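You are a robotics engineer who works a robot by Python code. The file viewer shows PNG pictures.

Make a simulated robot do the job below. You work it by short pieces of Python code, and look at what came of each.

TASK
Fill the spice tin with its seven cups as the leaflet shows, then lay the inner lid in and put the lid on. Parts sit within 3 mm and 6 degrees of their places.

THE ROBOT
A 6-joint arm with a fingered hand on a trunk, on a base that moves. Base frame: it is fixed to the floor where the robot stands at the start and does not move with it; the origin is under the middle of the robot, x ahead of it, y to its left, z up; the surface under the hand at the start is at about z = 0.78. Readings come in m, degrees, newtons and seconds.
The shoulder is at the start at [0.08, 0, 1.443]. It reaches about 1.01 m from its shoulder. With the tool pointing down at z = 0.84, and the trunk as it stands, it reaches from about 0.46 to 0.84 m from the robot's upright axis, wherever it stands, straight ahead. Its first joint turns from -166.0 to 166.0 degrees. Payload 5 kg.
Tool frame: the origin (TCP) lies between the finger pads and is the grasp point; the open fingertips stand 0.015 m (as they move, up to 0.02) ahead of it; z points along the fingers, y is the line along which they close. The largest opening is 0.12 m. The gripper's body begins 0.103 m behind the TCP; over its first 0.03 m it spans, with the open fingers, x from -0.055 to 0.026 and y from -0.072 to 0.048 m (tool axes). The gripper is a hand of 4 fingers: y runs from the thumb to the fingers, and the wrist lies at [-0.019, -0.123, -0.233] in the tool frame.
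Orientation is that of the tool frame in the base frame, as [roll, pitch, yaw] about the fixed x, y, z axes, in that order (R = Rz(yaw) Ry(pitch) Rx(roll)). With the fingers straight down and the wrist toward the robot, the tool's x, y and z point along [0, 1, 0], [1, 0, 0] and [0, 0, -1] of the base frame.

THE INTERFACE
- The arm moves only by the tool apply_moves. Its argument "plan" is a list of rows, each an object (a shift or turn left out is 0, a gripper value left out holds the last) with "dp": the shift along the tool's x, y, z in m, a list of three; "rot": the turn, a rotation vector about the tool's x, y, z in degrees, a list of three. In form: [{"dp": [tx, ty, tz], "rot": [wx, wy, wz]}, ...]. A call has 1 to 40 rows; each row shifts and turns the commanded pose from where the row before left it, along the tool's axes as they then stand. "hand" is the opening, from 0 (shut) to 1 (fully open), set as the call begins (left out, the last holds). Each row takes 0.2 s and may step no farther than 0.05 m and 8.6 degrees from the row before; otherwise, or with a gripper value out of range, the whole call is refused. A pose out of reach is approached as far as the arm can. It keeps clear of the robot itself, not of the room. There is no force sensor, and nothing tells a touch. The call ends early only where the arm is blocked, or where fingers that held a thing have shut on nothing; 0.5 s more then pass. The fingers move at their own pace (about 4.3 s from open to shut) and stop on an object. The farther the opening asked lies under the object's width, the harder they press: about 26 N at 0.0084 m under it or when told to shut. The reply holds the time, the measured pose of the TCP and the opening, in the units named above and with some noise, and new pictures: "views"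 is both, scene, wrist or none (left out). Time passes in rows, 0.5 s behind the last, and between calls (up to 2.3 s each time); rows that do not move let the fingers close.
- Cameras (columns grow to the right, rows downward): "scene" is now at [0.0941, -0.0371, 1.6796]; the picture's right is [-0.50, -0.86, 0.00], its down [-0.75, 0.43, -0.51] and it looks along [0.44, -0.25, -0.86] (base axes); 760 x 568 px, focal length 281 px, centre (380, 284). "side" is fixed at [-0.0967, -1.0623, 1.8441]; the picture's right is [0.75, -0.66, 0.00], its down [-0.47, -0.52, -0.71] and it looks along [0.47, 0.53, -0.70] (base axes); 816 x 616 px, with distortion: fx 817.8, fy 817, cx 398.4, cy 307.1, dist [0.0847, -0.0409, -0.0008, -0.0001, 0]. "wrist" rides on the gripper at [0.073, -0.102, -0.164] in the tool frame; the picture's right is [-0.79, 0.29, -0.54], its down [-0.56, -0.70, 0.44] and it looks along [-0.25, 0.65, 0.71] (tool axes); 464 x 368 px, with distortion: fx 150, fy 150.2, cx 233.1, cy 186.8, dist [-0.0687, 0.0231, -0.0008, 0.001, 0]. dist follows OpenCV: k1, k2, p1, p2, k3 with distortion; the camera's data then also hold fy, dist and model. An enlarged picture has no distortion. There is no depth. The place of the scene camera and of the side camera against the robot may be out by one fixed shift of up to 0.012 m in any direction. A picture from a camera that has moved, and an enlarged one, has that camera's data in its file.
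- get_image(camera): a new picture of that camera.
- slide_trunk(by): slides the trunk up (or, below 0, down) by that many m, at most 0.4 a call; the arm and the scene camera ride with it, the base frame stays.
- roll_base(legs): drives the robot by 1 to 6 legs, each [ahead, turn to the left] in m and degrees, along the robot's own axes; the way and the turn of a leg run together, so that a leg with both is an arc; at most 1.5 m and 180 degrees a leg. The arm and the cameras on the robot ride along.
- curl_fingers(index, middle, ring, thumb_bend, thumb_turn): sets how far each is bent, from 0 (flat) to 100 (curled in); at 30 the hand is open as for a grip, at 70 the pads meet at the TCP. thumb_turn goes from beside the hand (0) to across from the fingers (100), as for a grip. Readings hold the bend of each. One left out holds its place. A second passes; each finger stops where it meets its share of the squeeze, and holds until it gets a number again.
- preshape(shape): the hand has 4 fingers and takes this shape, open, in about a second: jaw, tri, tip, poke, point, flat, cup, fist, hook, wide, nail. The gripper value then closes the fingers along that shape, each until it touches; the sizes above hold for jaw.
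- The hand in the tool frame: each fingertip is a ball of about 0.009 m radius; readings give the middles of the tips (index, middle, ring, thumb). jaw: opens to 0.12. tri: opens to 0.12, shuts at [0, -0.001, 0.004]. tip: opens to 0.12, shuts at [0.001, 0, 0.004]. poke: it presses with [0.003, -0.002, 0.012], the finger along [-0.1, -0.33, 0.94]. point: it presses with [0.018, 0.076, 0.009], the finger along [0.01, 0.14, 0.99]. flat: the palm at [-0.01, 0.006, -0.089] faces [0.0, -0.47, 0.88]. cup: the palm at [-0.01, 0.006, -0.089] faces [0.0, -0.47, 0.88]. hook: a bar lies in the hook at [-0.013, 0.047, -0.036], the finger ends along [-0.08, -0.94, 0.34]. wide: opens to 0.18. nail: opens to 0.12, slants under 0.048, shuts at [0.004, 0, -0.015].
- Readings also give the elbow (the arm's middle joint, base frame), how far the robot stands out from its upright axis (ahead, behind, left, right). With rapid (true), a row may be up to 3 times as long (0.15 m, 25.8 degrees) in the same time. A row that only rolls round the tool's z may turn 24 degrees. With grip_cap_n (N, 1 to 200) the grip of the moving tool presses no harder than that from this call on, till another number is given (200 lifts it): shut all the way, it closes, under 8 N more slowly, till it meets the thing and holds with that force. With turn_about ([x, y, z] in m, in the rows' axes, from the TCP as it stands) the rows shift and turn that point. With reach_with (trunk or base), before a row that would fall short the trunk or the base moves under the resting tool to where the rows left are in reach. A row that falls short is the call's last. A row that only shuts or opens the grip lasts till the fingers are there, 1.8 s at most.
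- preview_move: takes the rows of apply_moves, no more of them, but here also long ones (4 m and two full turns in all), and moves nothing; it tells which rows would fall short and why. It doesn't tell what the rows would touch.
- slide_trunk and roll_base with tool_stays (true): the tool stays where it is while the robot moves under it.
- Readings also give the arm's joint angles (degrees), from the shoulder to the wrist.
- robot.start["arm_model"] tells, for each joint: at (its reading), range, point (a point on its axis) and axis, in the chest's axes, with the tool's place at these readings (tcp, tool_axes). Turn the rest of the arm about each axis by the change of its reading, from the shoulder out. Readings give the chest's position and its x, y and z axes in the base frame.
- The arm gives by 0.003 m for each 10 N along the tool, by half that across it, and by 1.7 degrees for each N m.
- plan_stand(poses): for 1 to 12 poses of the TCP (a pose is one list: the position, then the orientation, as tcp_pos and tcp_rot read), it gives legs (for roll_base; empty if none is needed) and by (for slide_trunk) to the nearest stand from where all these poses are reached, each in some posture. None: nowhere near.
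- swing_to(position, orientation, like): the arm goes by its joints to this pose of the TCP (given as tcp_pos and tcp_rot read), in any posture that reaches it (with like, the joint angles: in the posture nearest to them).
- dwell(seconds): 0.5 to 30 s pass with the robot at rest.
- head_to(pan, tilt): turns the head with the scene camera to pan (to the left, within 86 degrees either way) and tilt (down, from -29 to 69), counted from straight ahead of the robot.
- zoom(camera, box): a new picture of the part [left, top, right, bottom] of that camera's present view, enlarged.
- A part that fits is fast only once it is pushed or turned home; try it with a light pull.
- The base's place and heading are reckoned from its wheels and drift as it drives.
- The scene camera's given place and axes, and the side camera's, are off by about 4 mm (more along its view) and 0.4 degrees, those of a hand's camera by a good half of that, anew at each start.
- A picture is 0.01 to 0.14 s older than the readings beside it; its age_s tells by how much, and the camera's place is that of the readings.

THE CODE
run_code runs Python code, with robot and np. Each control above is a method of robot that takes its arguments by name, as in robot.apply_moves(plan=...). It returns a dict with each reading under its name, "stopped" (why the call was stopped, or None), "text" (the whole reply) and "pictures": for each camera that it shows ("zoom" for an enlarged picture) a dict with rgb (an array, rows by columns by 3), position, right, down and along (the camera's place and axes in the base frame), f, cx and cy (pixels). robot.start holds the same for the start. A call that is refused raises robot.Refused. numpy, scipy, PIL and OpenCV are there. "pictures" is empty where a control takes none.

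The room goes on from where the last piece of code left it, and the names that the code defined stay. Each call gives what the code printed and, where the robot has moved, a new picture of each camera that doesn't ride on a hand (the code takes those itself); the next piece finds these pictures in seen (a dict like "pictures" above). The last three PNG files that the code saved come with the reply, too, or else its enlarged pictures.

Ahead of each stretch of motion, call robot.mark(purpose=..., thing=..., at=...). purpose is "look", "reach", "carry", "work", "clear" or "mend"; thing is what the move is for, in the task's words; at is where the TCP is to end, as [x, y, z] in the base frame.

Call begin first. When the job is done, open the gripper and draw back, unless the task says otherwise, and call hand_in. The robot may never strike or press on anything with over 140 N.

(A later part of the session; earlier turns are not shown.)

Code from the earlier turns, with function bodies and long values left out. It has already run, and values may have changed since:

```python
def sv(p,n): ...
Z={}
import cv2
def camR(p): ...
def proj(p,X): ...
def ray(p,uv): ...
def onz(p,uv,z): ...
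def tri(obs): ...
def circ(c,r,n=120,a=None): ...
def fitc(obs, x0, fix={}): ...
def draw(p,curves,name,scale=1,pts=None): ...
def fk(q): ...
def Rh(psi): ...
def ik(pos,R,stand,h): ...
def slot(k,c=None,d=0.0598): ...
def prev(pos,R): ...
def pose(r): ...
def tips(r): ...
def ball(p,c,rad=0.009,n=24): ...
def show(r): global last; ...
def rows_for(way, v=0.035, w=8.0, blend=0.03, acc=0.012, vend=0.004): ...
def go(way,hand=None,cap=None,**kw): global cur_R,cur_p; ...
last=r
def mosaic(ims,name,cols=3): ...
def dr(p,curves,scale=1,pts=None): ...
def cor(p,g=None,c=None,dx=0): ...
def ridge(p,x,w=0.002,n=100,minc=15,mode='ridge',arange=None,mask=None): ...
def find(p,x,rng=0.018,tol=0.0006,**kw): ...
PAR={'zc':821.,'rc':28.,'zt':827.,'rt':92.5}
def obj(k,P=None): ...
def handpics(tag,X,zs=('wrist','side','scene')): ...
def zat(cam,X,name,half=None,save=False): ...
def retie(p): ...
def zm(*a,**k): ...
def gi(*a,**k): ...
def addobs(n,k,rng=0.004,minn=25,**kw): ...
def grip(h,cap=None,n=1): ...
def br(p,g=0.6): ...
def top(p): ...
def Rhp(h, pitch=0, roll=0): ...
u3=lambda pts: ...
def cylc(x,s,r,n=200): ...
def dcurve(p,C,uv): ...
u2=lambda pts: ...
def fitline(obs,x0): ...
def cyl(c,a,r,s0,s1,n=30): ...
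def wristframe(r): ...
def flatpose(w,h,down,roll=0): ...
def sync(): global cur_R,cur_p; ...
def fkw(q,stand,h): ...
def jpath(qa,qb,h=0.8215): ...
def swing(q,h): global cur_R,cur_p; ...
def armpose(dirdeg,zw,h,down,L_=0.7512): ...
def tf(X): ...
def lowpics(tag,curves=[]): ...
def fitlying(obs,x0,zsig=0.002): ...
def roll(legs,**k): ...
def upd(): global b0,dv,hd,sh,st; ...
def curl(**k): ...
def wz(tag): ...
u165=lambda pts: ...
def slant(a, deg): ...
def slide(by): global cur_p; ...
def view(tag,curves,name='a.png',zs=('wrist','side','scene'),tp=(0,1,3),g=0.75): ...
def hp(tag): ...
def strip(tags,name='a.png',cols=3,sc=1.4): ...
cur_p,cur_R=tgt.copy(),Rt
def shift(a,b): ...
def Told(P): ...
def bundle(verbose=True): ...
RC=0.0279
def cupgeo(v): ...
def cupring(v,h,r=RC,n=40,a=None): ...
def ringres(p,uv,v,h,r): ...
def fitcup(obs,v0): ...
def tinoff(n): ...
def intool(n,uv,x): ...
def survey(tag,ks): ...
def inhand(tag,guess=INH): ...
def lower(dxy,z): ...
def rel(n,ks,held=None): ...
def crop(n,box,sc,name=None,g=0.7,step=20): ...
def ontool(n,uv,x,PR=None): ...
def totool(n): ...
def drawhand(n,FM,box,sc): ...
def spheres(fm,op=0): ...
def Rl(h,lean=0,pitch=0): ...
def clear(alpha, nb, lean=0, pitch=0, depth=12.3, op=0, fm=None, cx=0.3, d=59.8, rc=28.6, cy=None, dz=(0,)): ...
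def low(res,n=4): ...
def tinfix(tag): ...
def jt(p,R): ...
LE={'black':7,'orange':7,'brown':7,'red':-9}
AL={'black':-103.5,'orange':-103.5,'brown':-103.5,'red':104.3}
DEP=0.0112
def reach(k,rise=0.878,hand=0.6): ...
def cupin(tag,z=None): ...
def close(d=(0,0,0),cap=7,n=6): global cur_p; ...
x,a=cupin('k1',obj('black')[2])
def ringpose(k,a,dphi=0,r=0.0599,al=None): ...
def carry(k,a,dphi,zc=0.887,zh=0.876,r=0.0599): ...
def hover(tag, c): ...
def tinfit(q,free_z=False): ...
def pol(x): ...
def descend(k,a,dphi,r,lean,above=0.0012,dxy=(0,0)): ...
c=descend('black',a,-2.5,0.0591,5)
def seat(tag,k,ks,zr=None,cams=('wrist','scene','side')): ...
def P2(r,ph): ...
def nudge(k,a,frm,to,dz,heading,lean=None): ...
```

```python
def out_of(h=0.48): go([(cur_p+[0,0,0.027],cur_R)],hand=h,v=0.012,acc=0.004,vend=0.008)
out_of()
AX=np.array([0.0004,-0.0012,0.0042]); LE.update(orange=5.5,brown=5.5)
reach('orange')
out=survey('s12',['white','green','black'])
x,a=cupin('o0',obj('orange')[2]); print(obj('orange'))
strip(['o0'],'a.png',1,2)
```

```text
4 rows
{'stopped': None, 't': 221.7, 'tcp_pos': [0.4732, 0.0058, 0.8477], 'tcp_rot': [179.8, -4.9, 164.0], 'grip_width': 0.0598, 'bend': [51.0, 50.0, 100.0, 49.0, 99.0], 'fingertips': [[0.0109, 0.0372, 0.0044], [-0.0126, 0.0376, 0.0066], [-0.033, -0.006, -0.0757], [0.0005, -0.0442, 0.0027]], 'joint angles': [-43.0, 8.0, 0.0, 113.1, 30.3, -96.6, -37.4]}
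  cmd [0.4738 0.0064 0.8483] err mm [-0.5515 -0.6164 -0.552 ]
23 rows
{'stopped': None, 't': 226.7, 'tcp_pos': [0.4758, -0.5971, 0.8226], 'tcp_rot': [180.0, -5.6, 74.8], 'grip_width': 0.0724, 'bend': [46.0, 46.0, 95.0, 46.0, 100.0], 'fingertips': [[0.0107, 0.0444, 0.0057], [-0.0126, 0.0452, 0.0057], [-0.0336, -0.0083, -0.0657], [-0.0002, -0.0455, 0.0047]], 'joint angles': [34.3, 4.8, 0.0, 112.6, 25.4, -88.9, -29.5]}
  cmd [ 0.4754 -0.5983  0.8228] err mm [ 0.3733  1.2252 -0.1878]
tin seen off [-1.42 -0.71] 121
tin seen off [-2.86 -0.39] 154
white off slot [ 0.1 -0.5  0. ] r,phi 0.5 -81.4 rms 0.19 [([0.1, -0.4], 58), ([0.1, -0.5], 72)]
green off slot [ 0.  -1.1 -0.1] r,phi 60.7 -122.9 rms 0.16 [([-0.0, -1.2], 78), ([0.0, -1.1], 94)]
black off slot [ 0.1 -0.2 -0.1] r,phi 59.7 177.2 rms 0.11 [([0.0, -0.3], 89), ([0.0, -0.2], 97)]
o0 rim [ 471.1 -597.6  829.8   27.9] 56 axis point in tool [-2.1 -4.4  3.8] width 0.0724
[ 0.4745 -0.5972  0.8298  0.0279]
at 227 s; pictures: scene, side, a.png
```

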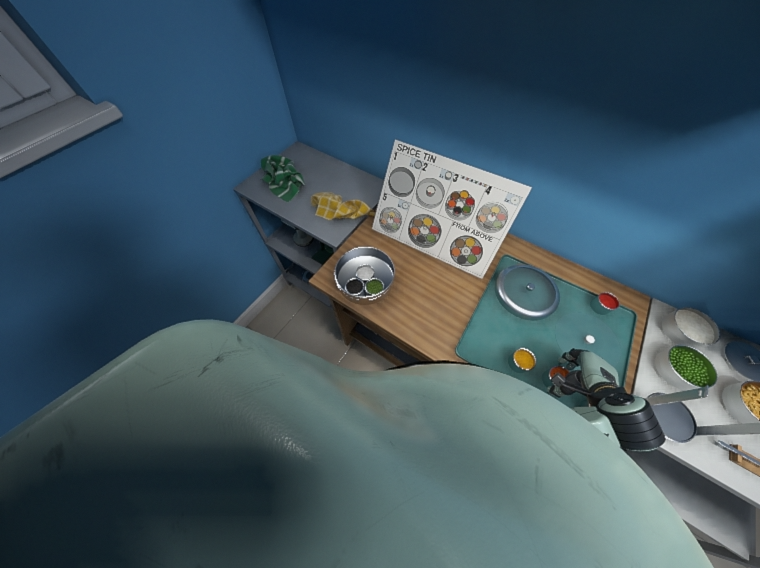

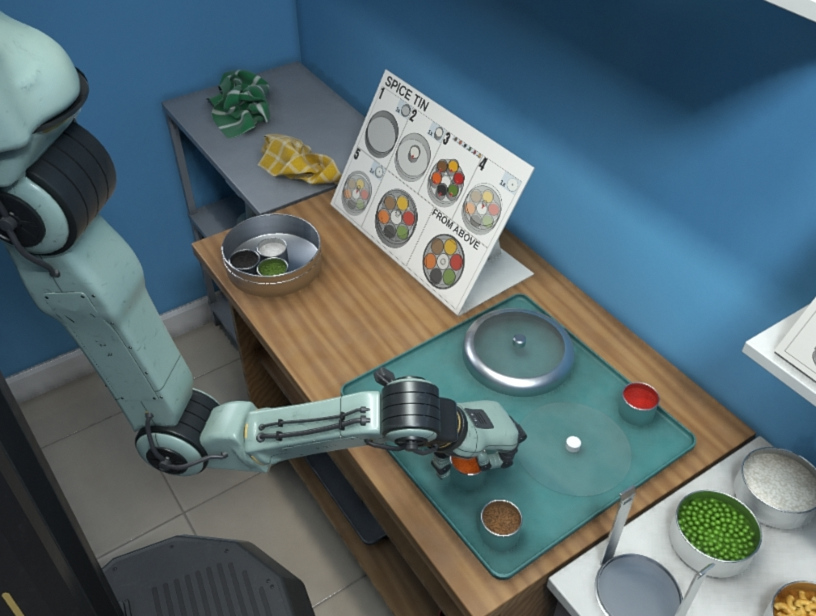

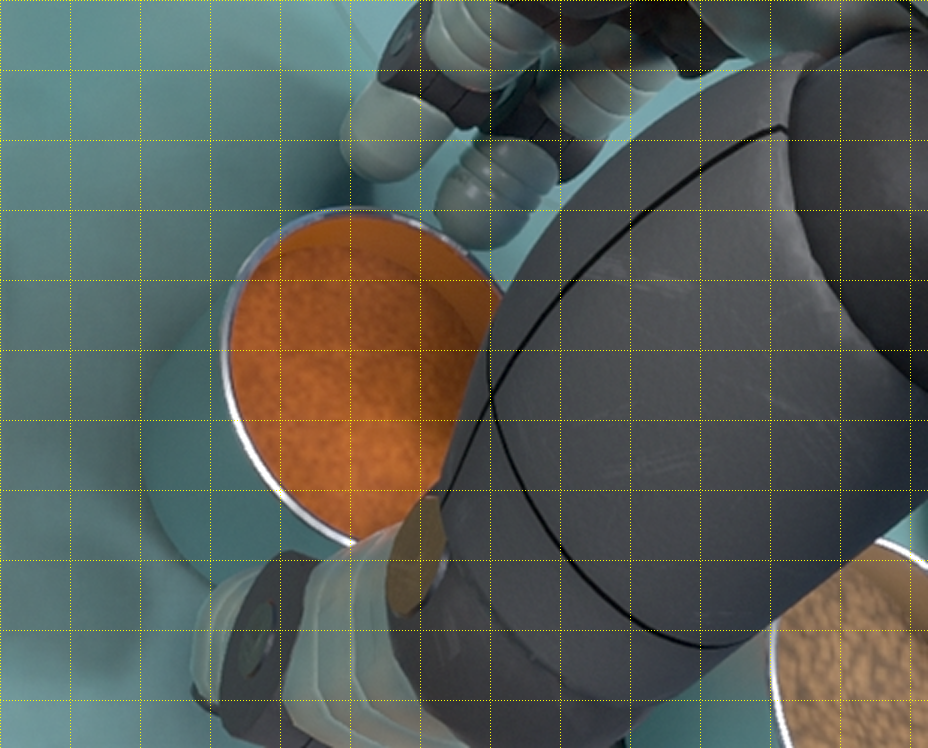

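```python
PAR['tinx']+=-1.31; PAR['tiny']+=-0.92; t=obj('tin')
q=cor(Z['o0']); x_,uv=find(q,x,rng=0.002,minc=8); print('free z',fitc([(q,uv)],x_,{3:RC})[0]*1000)
q=cor(Z['k0']); x_,uv=find(q,obj('black'),rng=0.004,minc=8); print('free z black',fitc([(q,uv)],x_,{3:RC})[0]*1000)
close((-2.2,-2.8,0.2))
x,a=cupin('o1',obj('orange')[2])
strip(['k1','o1'],'a.png',2,2)
```

```text
free z [ 471.9163 -598.0891  828.2671   27.9   ]
free z black [ 564.614  -417.6837  829.5978   27.9   ]
{'stopped': None, 't': 228.6, 'tcp_pos': [0.4722, -0.5987, 0.8229], 'tcp_rot': [179.9, -5.6, 74.8], 'grip_width': 0.049, 'bend': [54.0, 54.0, 99.0, 53.0, 100.0], 'fingertips': [[0.0107, 0.0328, 0.0052], [-0.012, 0.0313, 0.0048], [-0.0324, -0.0085, -0.0717], [-0.0001, -0.0367, 0.0027]], 'joint angles': [35.0, 4.6, 0.0, 112.8, 25.8, -89.1, -30.1]}
  cmd [ 0.4722 -0.5997  0.8224] err mm [0.0397 0.9972 0.5221]
o1 rim [ 471.5 -597.2  829.8   27.9] 51 axis point in tool [ 0.9 -1.1  4.4] width 0.049
at 229 s; pictures: scene, side, a.png
```

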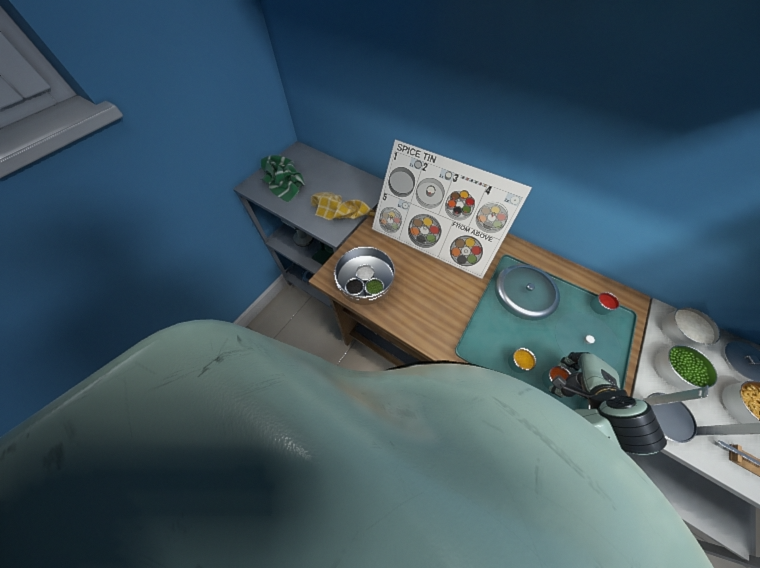

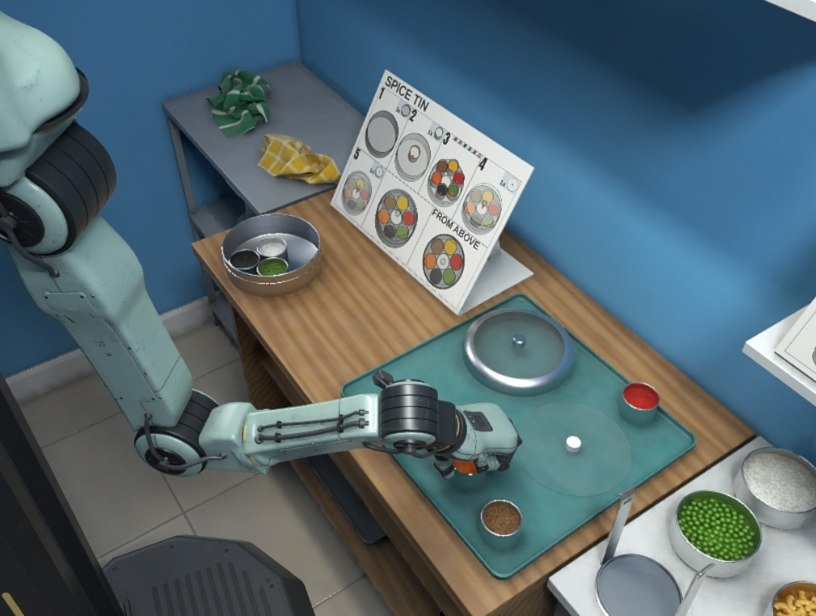

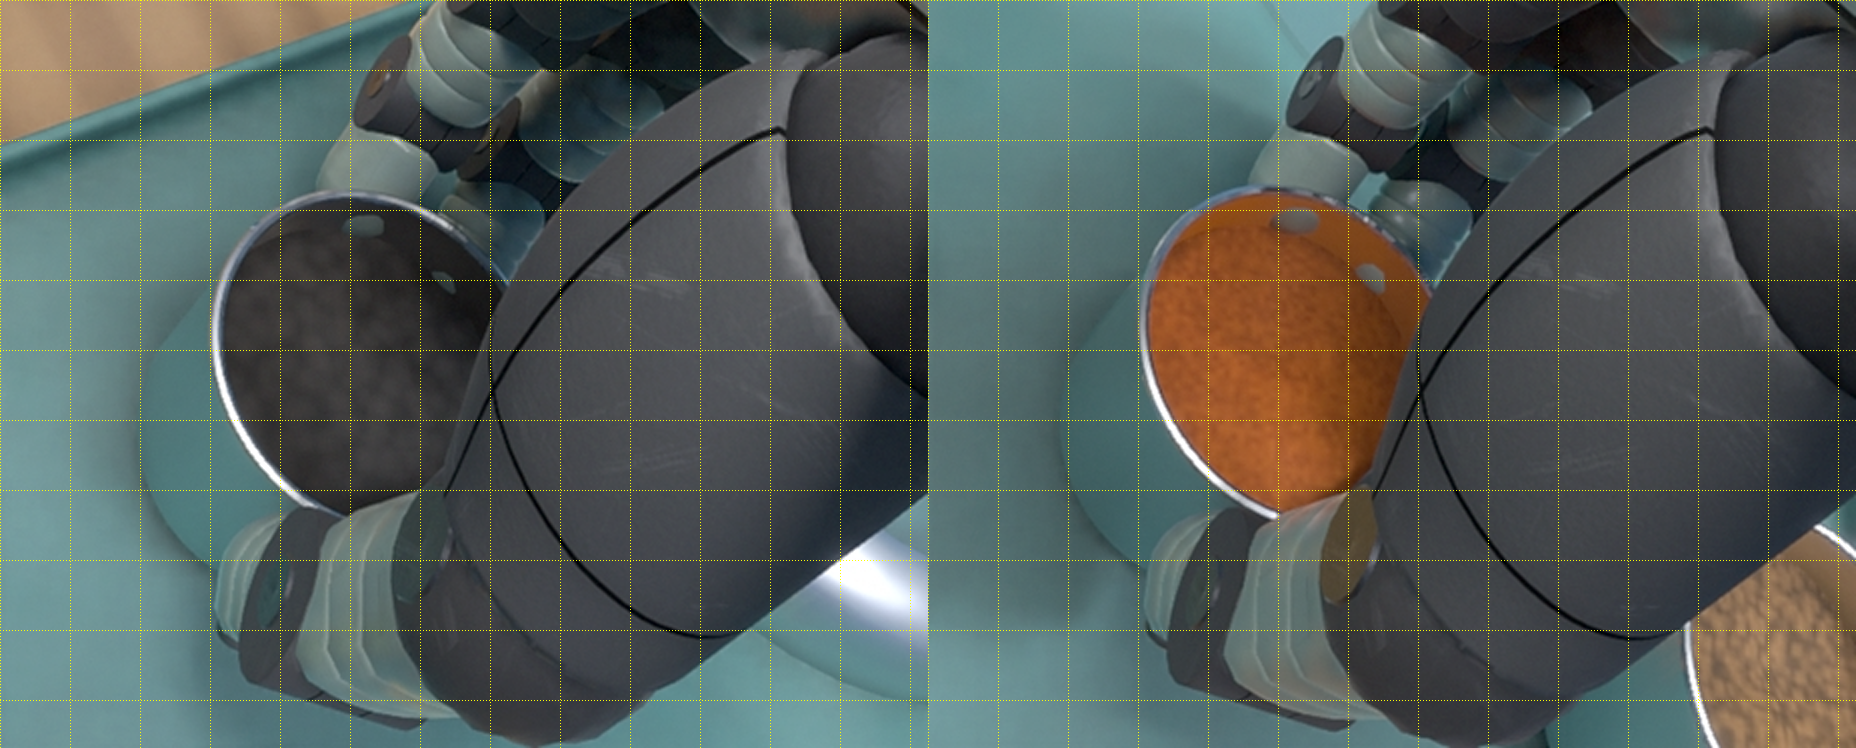

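```python
LE['orange']=4.5; AL['orange']=-102.7
g,c=carry('orange',a,-2.5,r=0.0595)
hover('o2',c); strip(['o1','o2'],'a.png',2,2)
```

```text
35 rows
{'stopped': None, 't': 236.0, 'tcp_pos': [0.5091, 0.0535, 0.8729], 'tcp_rot': [179.8, -4.5, 102.2], 'grip_width': 0.0487, 'bend': [54.0, 55.0, 100.0, 54.0, 100.0], 'fingertips': [[0.0107, 0.0328, 0.0052], [-0.012, 0.0313, 0.0048], [-0.0335, -0.0053, -0.0773], [-0.0001, -0.0367, 0.0027]], 'joint angles': [-63.1, 9.5, 0.0, 115.9, -16.0, -91.0, 29.0]}
  cmd [0.5072 0.0547 0.876 ] err mm [ 1.9066 -1.2295 -3.1   ]
tin seen off by [ 0.58 -1.12 -0.9 ] 119 0.31
o2 rim [508.1  54.4 879.8  27.9] 39 axis point in tool [ 0.7 -0.8  4.3] width 0.0487
wrist off aim [ 1.7 -0.2] r 58.7 phi 113.6 z 880.7
reading off aim [ 2.3 -1.3] r 57.4 phi 113.5 z 879.8
side off aim [ 0.  -1.3] r 58.3 phi 115.5 z 880.7 37 | tin moved [ 0.1 -0.1] 111
scene off aim [-1.3  0.3] r 60.4 phi 116.0 z 880.7 8 | tin moved [-0.   0.1] 84
at 236 s; pictures: scene, side, o2.png, a.png
```

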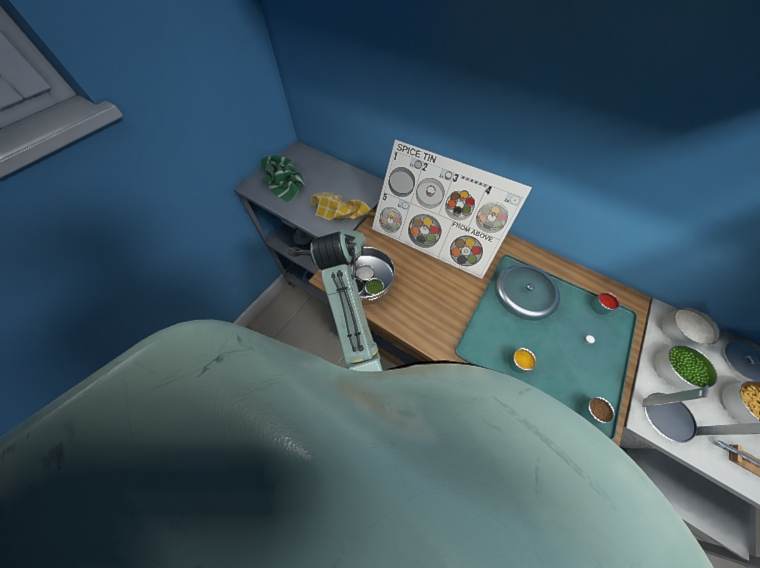

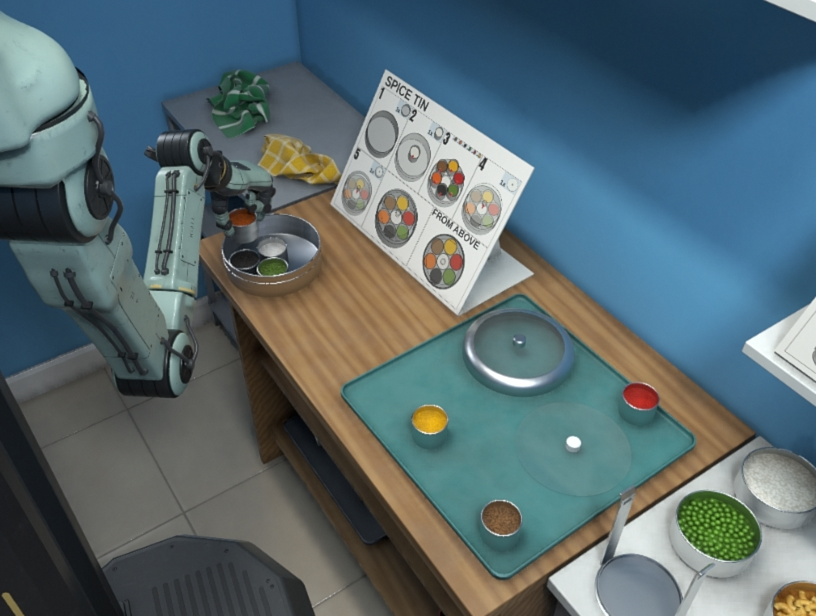

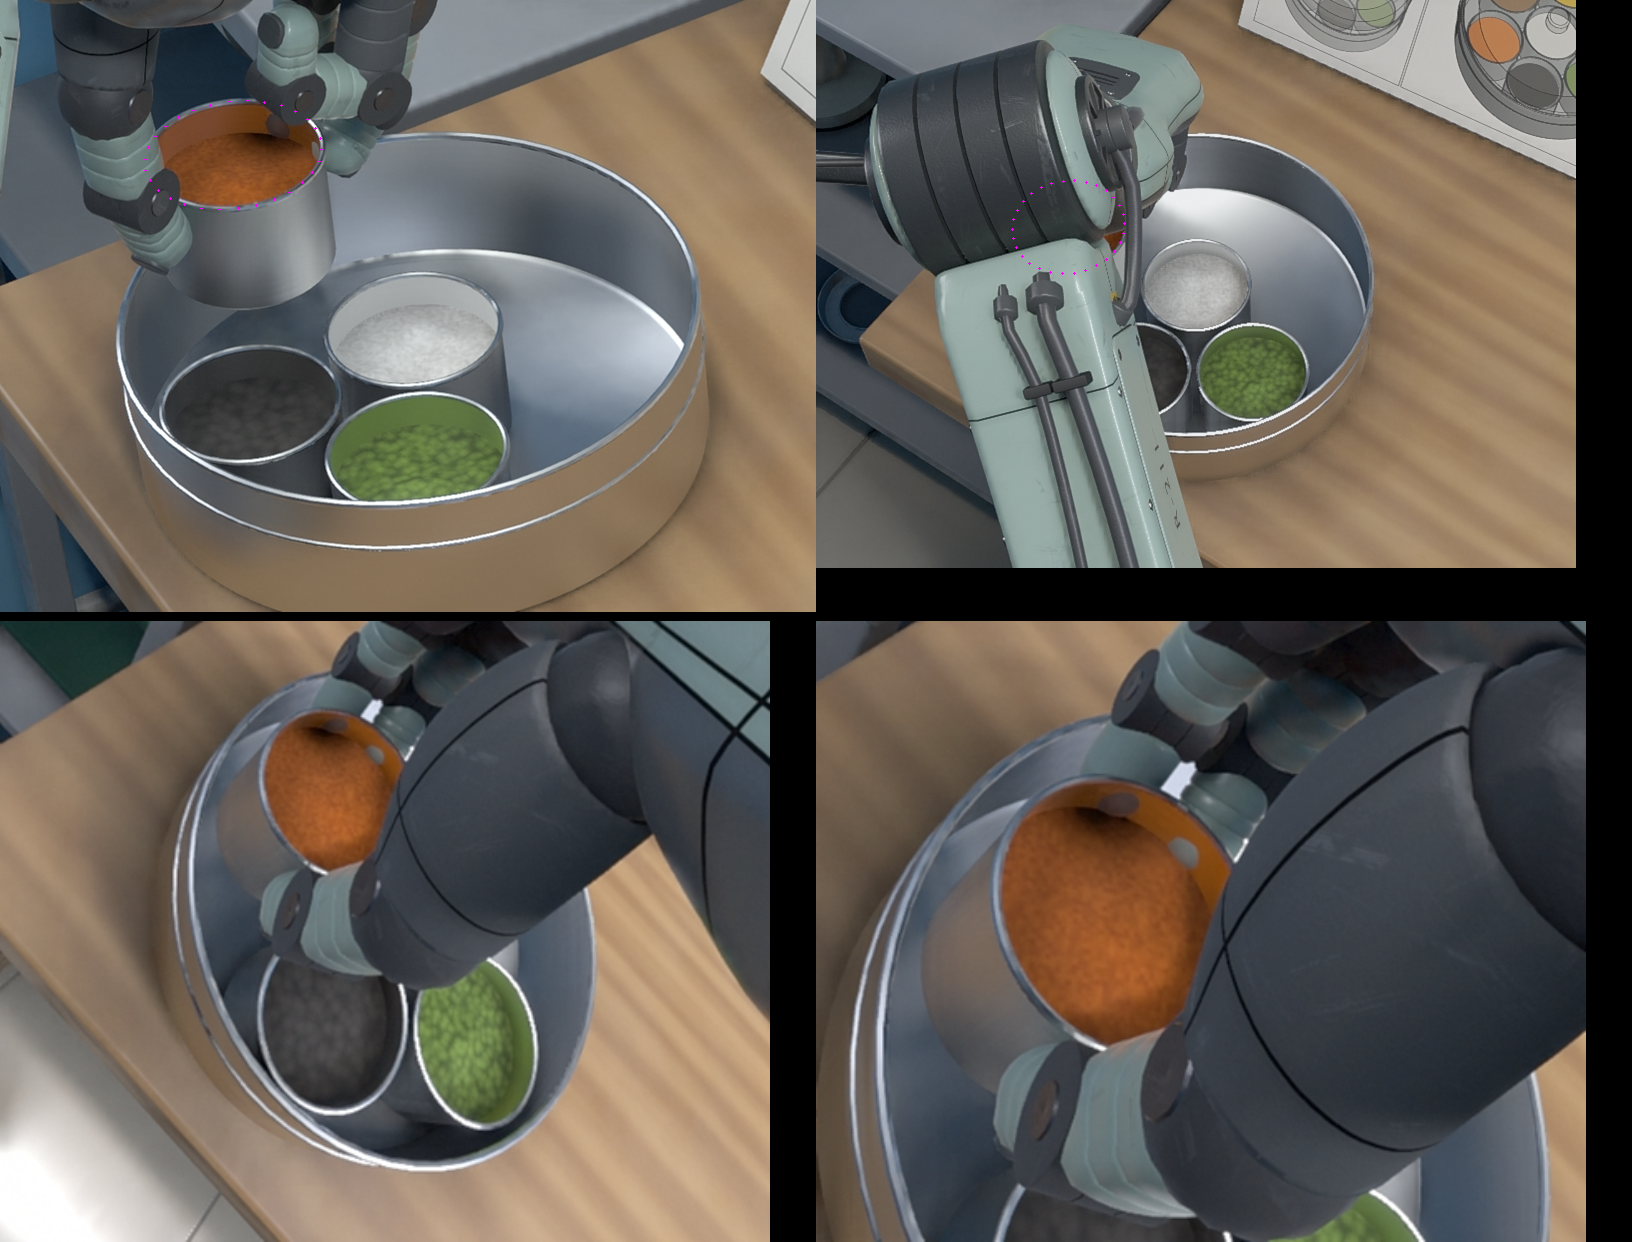

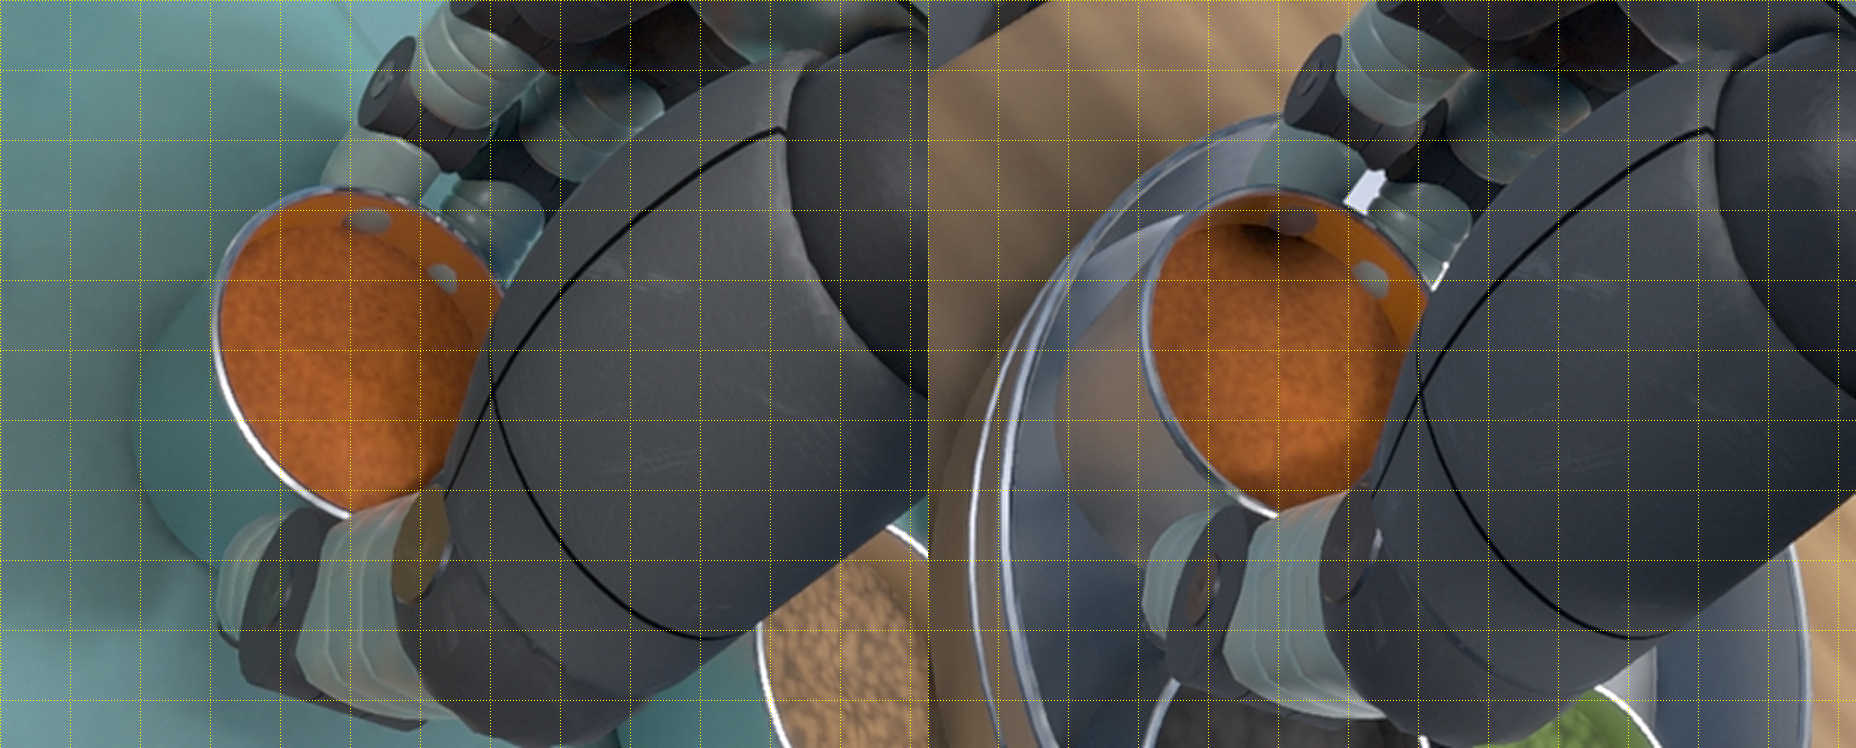

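```python
c=descend('orange',a,-2.2,0.0598,4.2,above=0.0028)
p,R=pose(last); zr=p+R@a+[0,0,DEP]; print(zr)
res=seat('o3','orange',['black','green','white'],zr)
```

```text
9 rows
{'stopped': None, 't': 238.1, 'tcp_pos': [0.506, 0.0567, 0.8237], 'tcp_rot': [179.6, -3.9, 102.6], 'grip_width': 0.0492, 'bend': [54.0, 55.0, 100.0, 54.0, 100.0], 'fingertips': [[0.011, 0.0315, 0.005], [-0.012, 0.0314, 0.0037], [-0.0335, -0.0053, -0.0773], [0.0007, -0.0365, 0.0044]], 'joint angles': [-63.5, 6.6, 0.0, 110.5, -16.4, -83.2, 30.9]}
  cmd [0.5068 0.0549 0.8246] err mm [-0.7832  1.8029 -0.8633]
[0.5047 0.0576 0.8306]
wrist tin [-1.4  1.2  0.9] n92 | orange r 60.6 phi 115.0 z 830.6 n33 | black r 59.8 phi 177.0 z 828.7 n60 | green r 60.5 phi -123.3 z 828.7 n100 | white r 3.4 phi -151.9 z 828.7 n9
scene tin [ 0.  -0.1 -0. ] n112 | orange r 62.4 phi 115.9 z 830.6 n13 | black r 59.9 phi 177.2 z 828.7 n49 | green r 60.7 phi -122.9 z 828.7 n94 | white r 0.4 phi -65.8 z 828.7 n45
side tin [ 0.1 -0.1 -0. ] n132 | orange r 61.4 phi 115.2 z 830.6 n34 | black r 59.8 phi 177.5 z 828.7 n82 | green r 60.9 phi -122.6 z 828.7 n76 | white r 0.4 phi -82.9 z 828.7 n53
at 238 s; pictures: scene, side, o3.png
```

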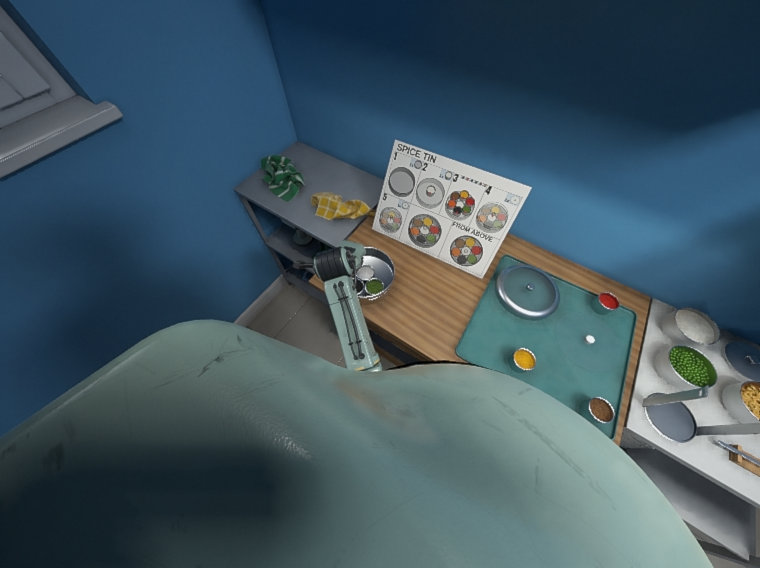

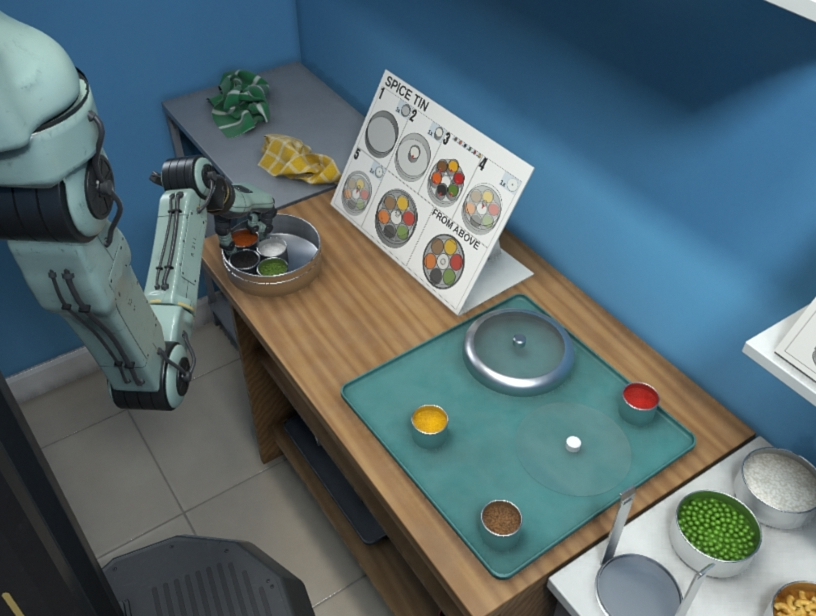

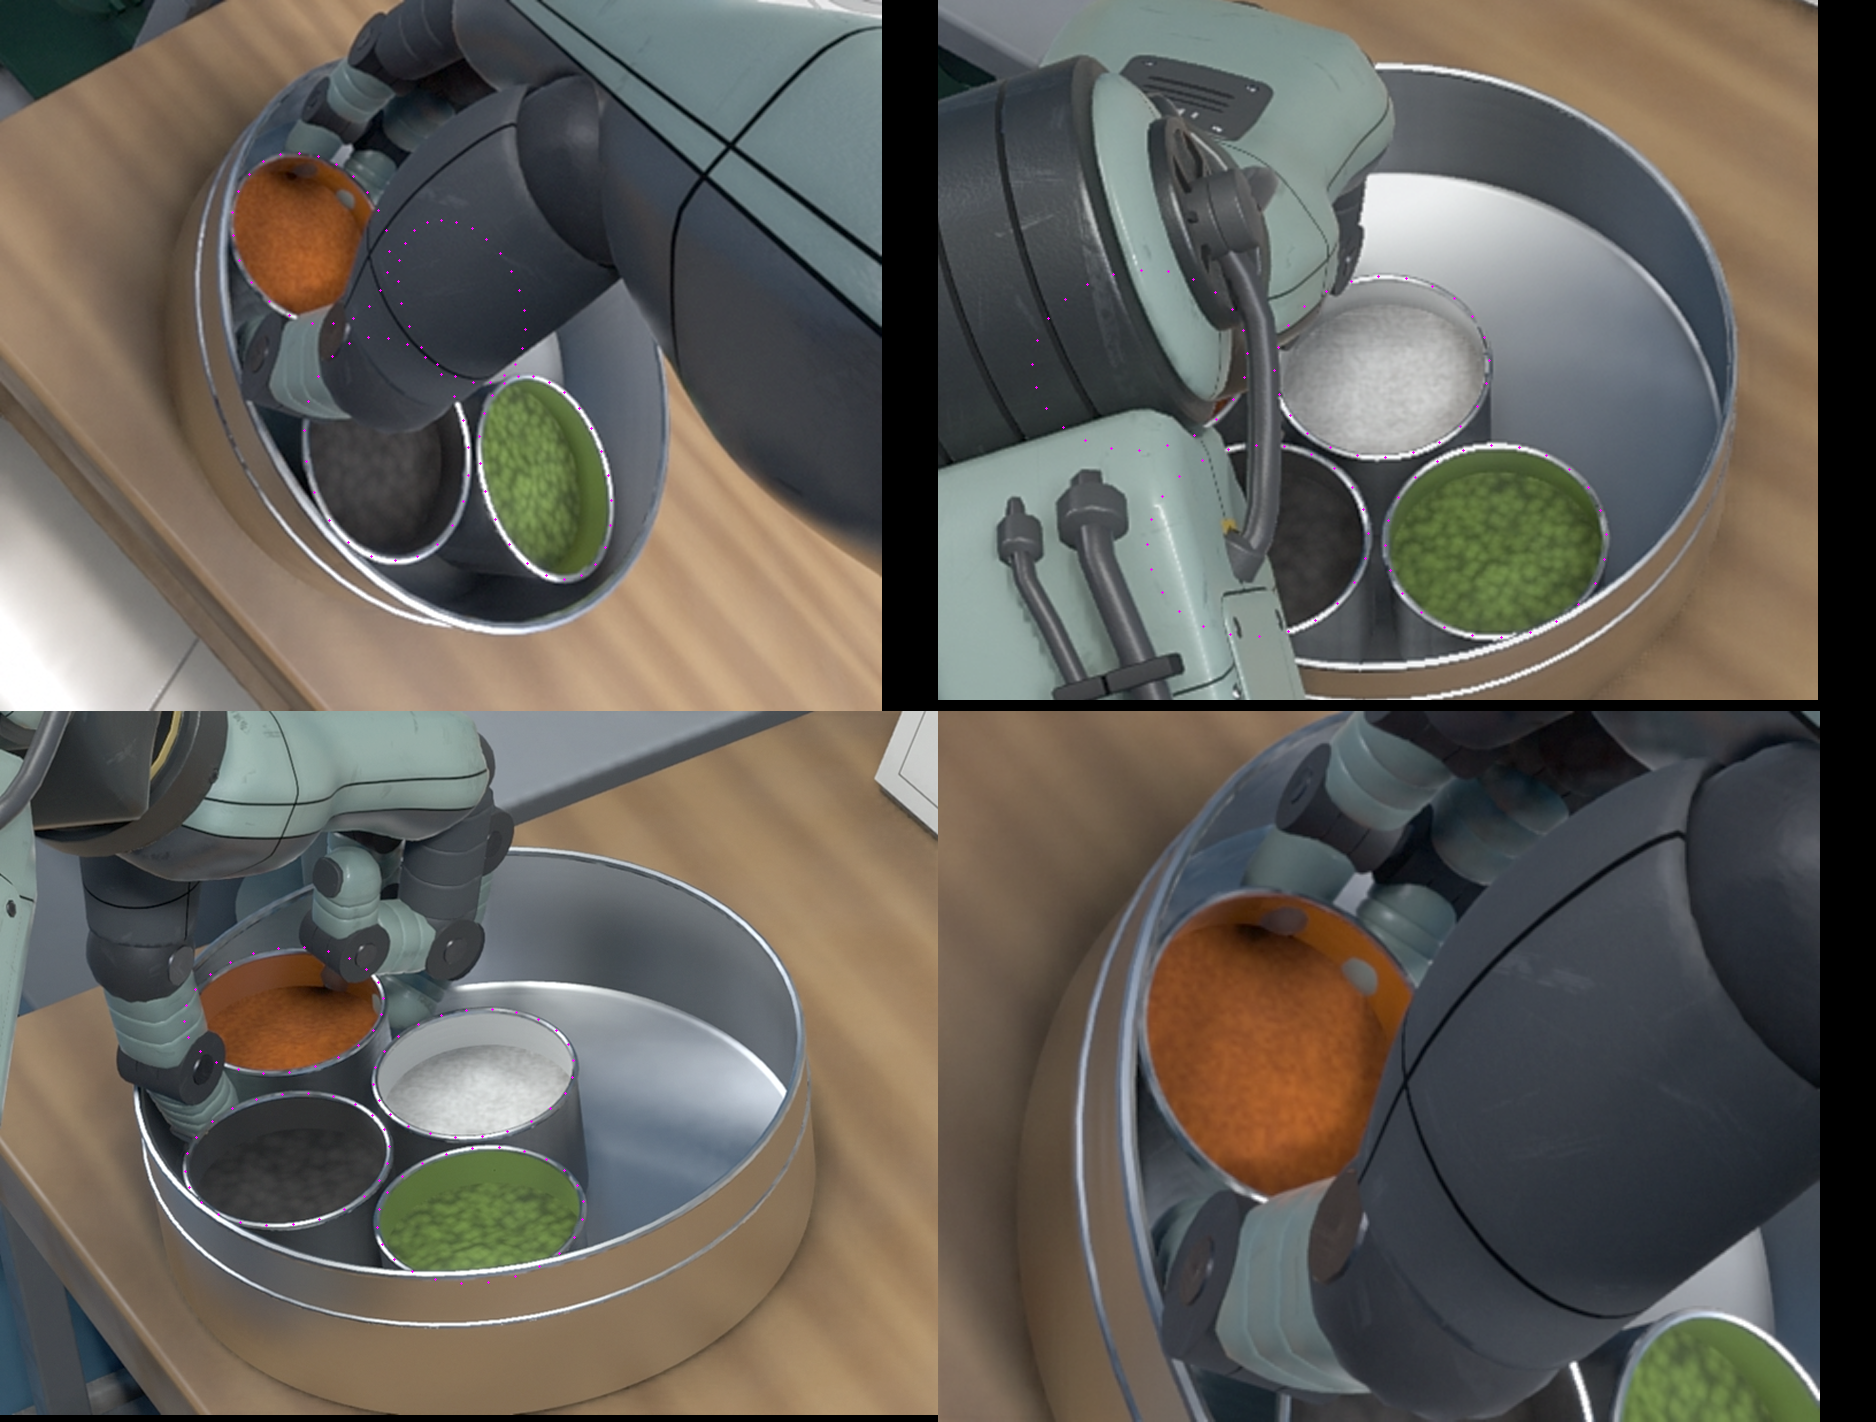

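```python
nudge('orange',a,(60.9,115.1),(60.0,117.5),-2.2,15.2)
res=seat('o4','orange',['black','green','white'])
```

```text
3 rows
{'stopped': None, 't': 238.9, 'tcp_pos': [0.5049, 0.0539, 0.8226], 'tcp_rot': [179.7, -4.0, 105.1], 'grip_width': 0.0492, 'bend': [54.0, 55.0, 100.0, 54.0, 100.0], 'fingertips': [[0.011, 0.0315, 0.005], [-0.012, 0.0314, 0.0037], [-0.0335, -0.0053, -0.0773], [0.0007, -0.0365, 0.0044]], 'joint angles': [-62.8, 6.0, 0.0, 111.0, -14.8, -82.4, 28.3]}
  cmd [0.505  0.053  0.8224] err mm [-0.0517  0.8707  0.2367]
wrist tin [-0.1  1.   1.4] n89 | orange r 59.1 phi 118.0 z 828.7 n47 | black r 59.9 phi 177.7 z 828.7 n58 | green r 60.6 phi -123.1 z 828.7 n100 | white r 3.4 phi -118.1 z 828.7 n7
scene tin [-0.1 -0.1 -0. ] n104 | orange r 63.5 phi 118.8 z 828.7 n2 | black r 59.9 phi 177.4 z 828.7 n38 | green r 60.7 phi -122.9 z 828.7 n93 | white r 0.5 phi -69.0 z 828.7 n38
side tin [ 0.1 -0.1 -0. ] n135 | orange r 59.7 phi 117.9 z 828.7 n37 | black r 59.8 phi 177.7 z 828.7 n79 | green r 60.9 phi -122.6 z 828.7 n76 | white r 0.4 phi -81.1 z 828.7 n51
at 239 s; pictures: scene, side, o4.png
```

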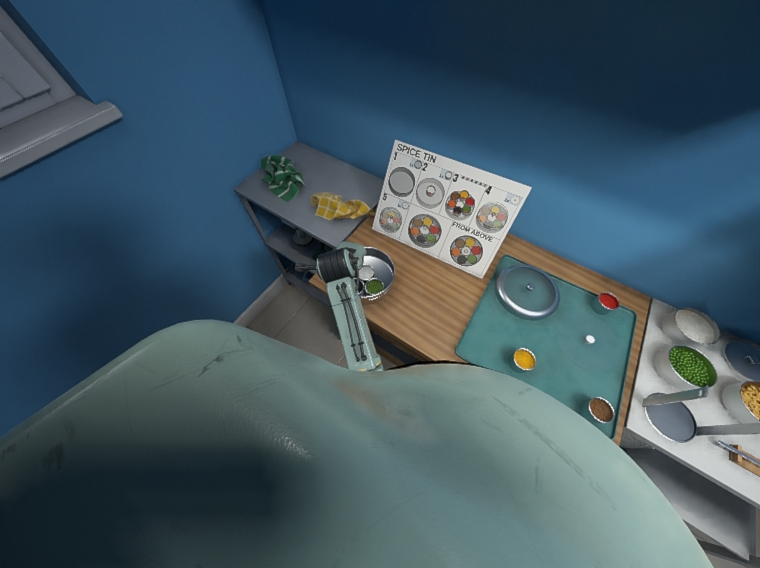

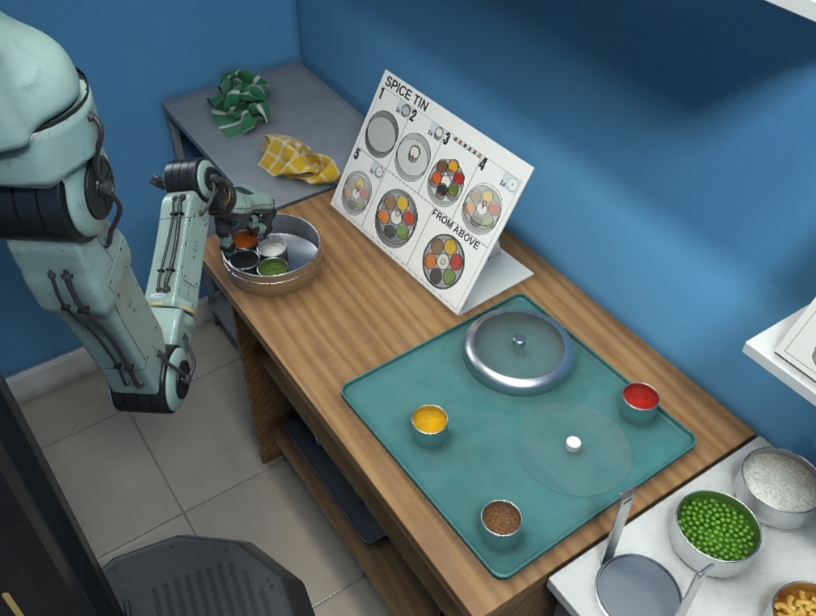

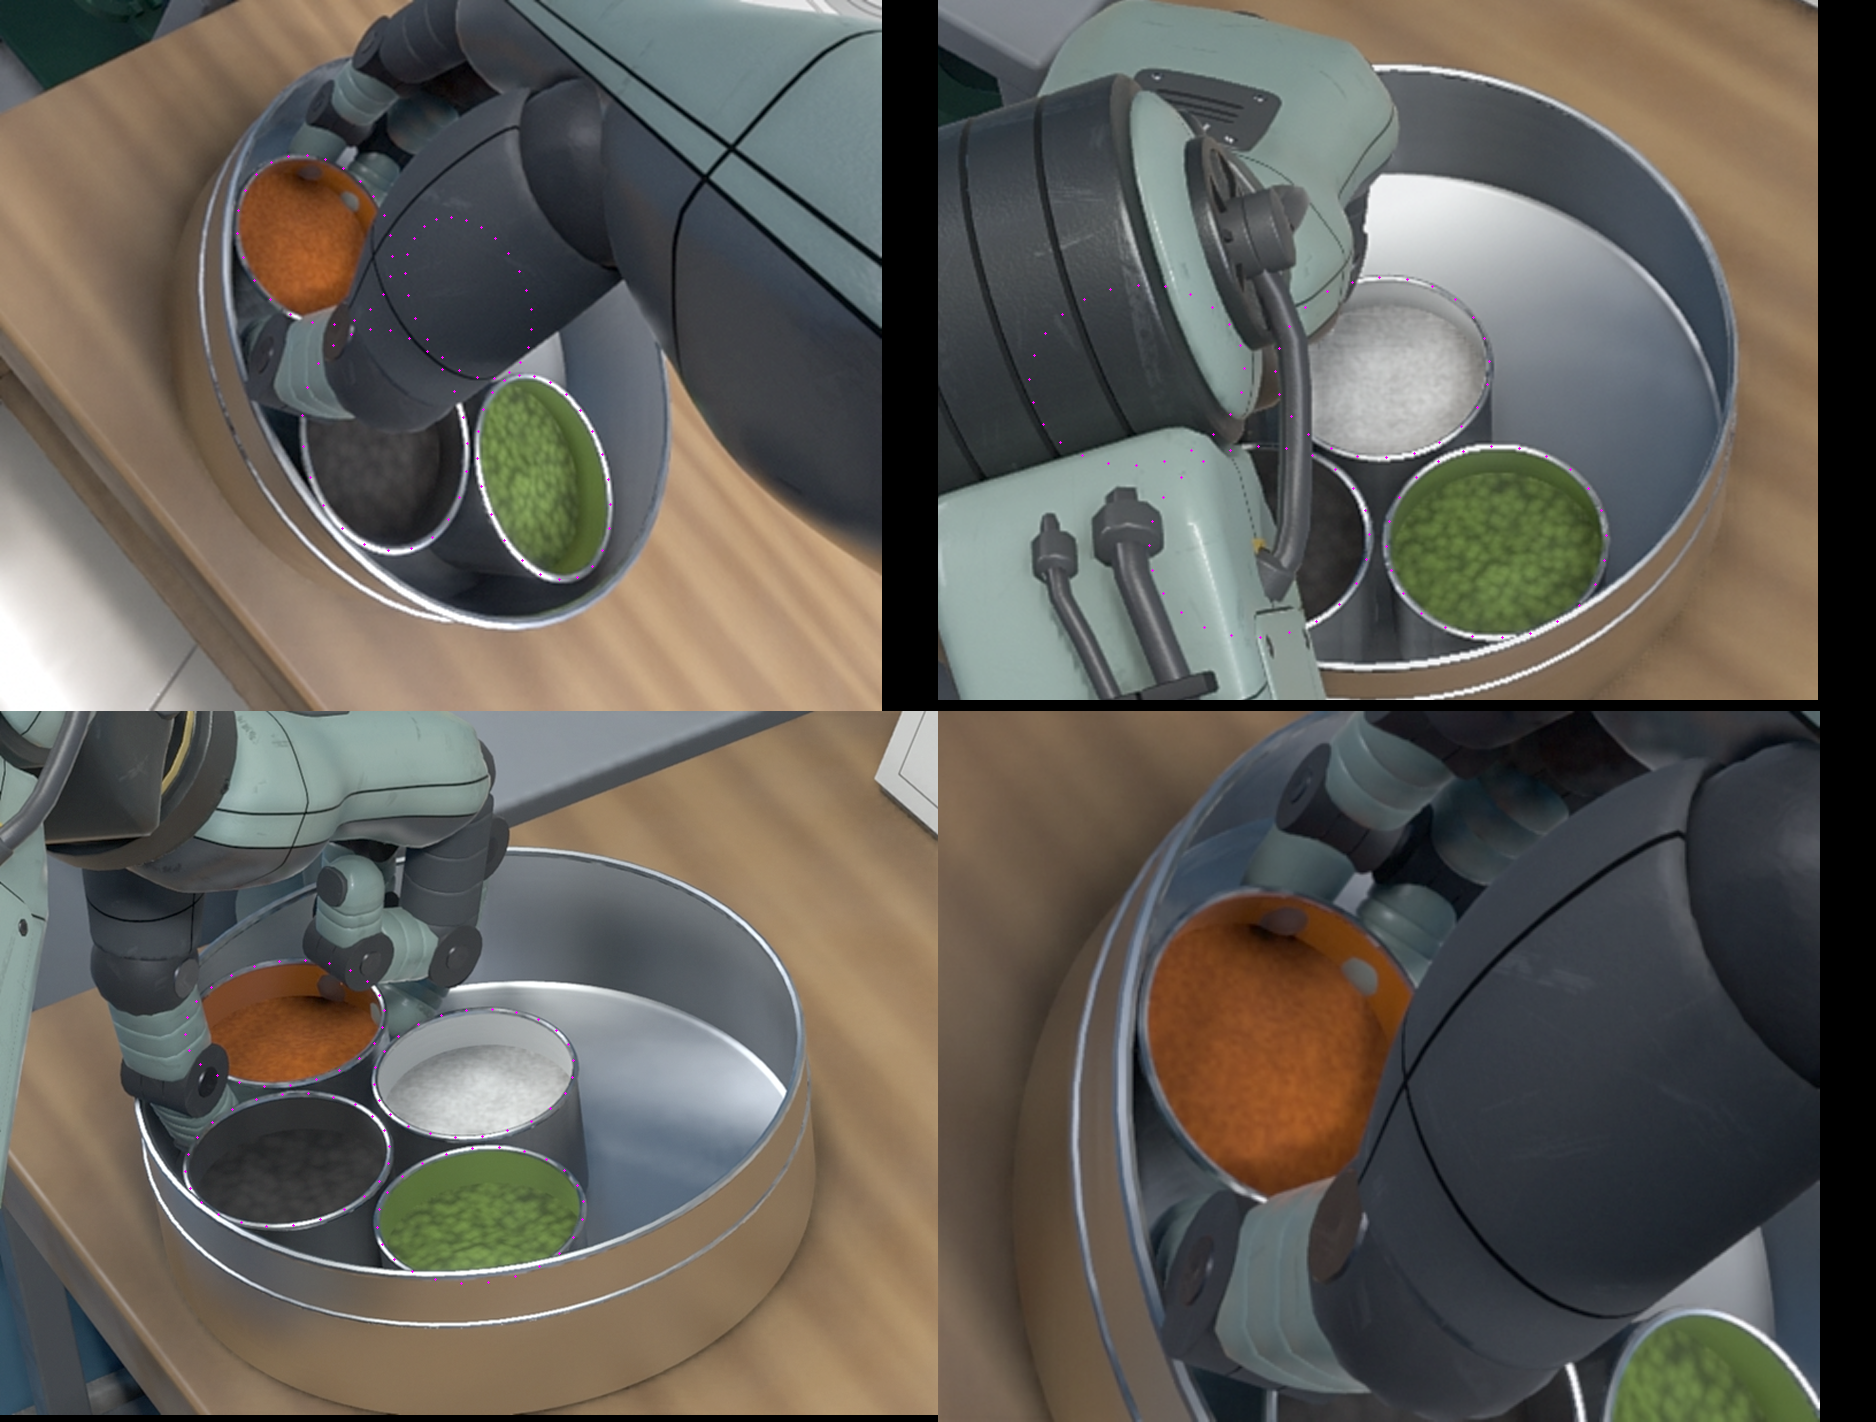

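```python
robot.mark(purpose='clear',thing='orange cup',at=(cur_p+[0,0,0.03]).tolist())
grip(0.462)
res=seat('o5','orange',['black','green'])
```

```text
{'stopped': None, 't': 240.0, 'tcp_pos': [0.505, 0.0541, 0.8225], 'tcp_rot': [179.8, -4.0, 105.1], 'grip_width': 0.0545, 'bend': [52.0, 53.0, 100.0, 51.0, 100.0], 'fingertips': [[0.0124, 0.0363, 0.005], [-0.0118, 0.035, 0.0045], [-0.0335, -0.0053, -0.0773], [0.0002, -0.0396, 0.0035]], 'joint angles': [-62.8, 6.1, 0.0, 111.0, -14.7, -82.5, 28.3]}
  cmd [0.505  0.053  0.8224] err mm [0.0483 1.0707 0.1367]
wrist tin [-0.3  0.6  1.2] n83 | orange r 59.6 phi 117.8 z 828.7 n43 | black r 59.9 phi 177.5 z 828.7 n57 | green r 60.6 phi -123.3 z 828.7 n100
scene tin [-0.  -0.1 -0. ] n106 | orange r 62.3 phi 119.4 z 828.7 n1 | black r 59.9 phi 177.4 z 828.7 n41 | green r 60.8 phi -122.9 z 828.7 n94
side tin [ 0.1 -0.1 -0. ] n134 | orange r 60.2 phi 117.8 z 828.7 n60 | black r 59.8 phi 177.7 z 828.7 n77 | green r 60.9 phi -122.6 z 828.7 n76
at 240 s; pictures: scene, side, o5.png
```

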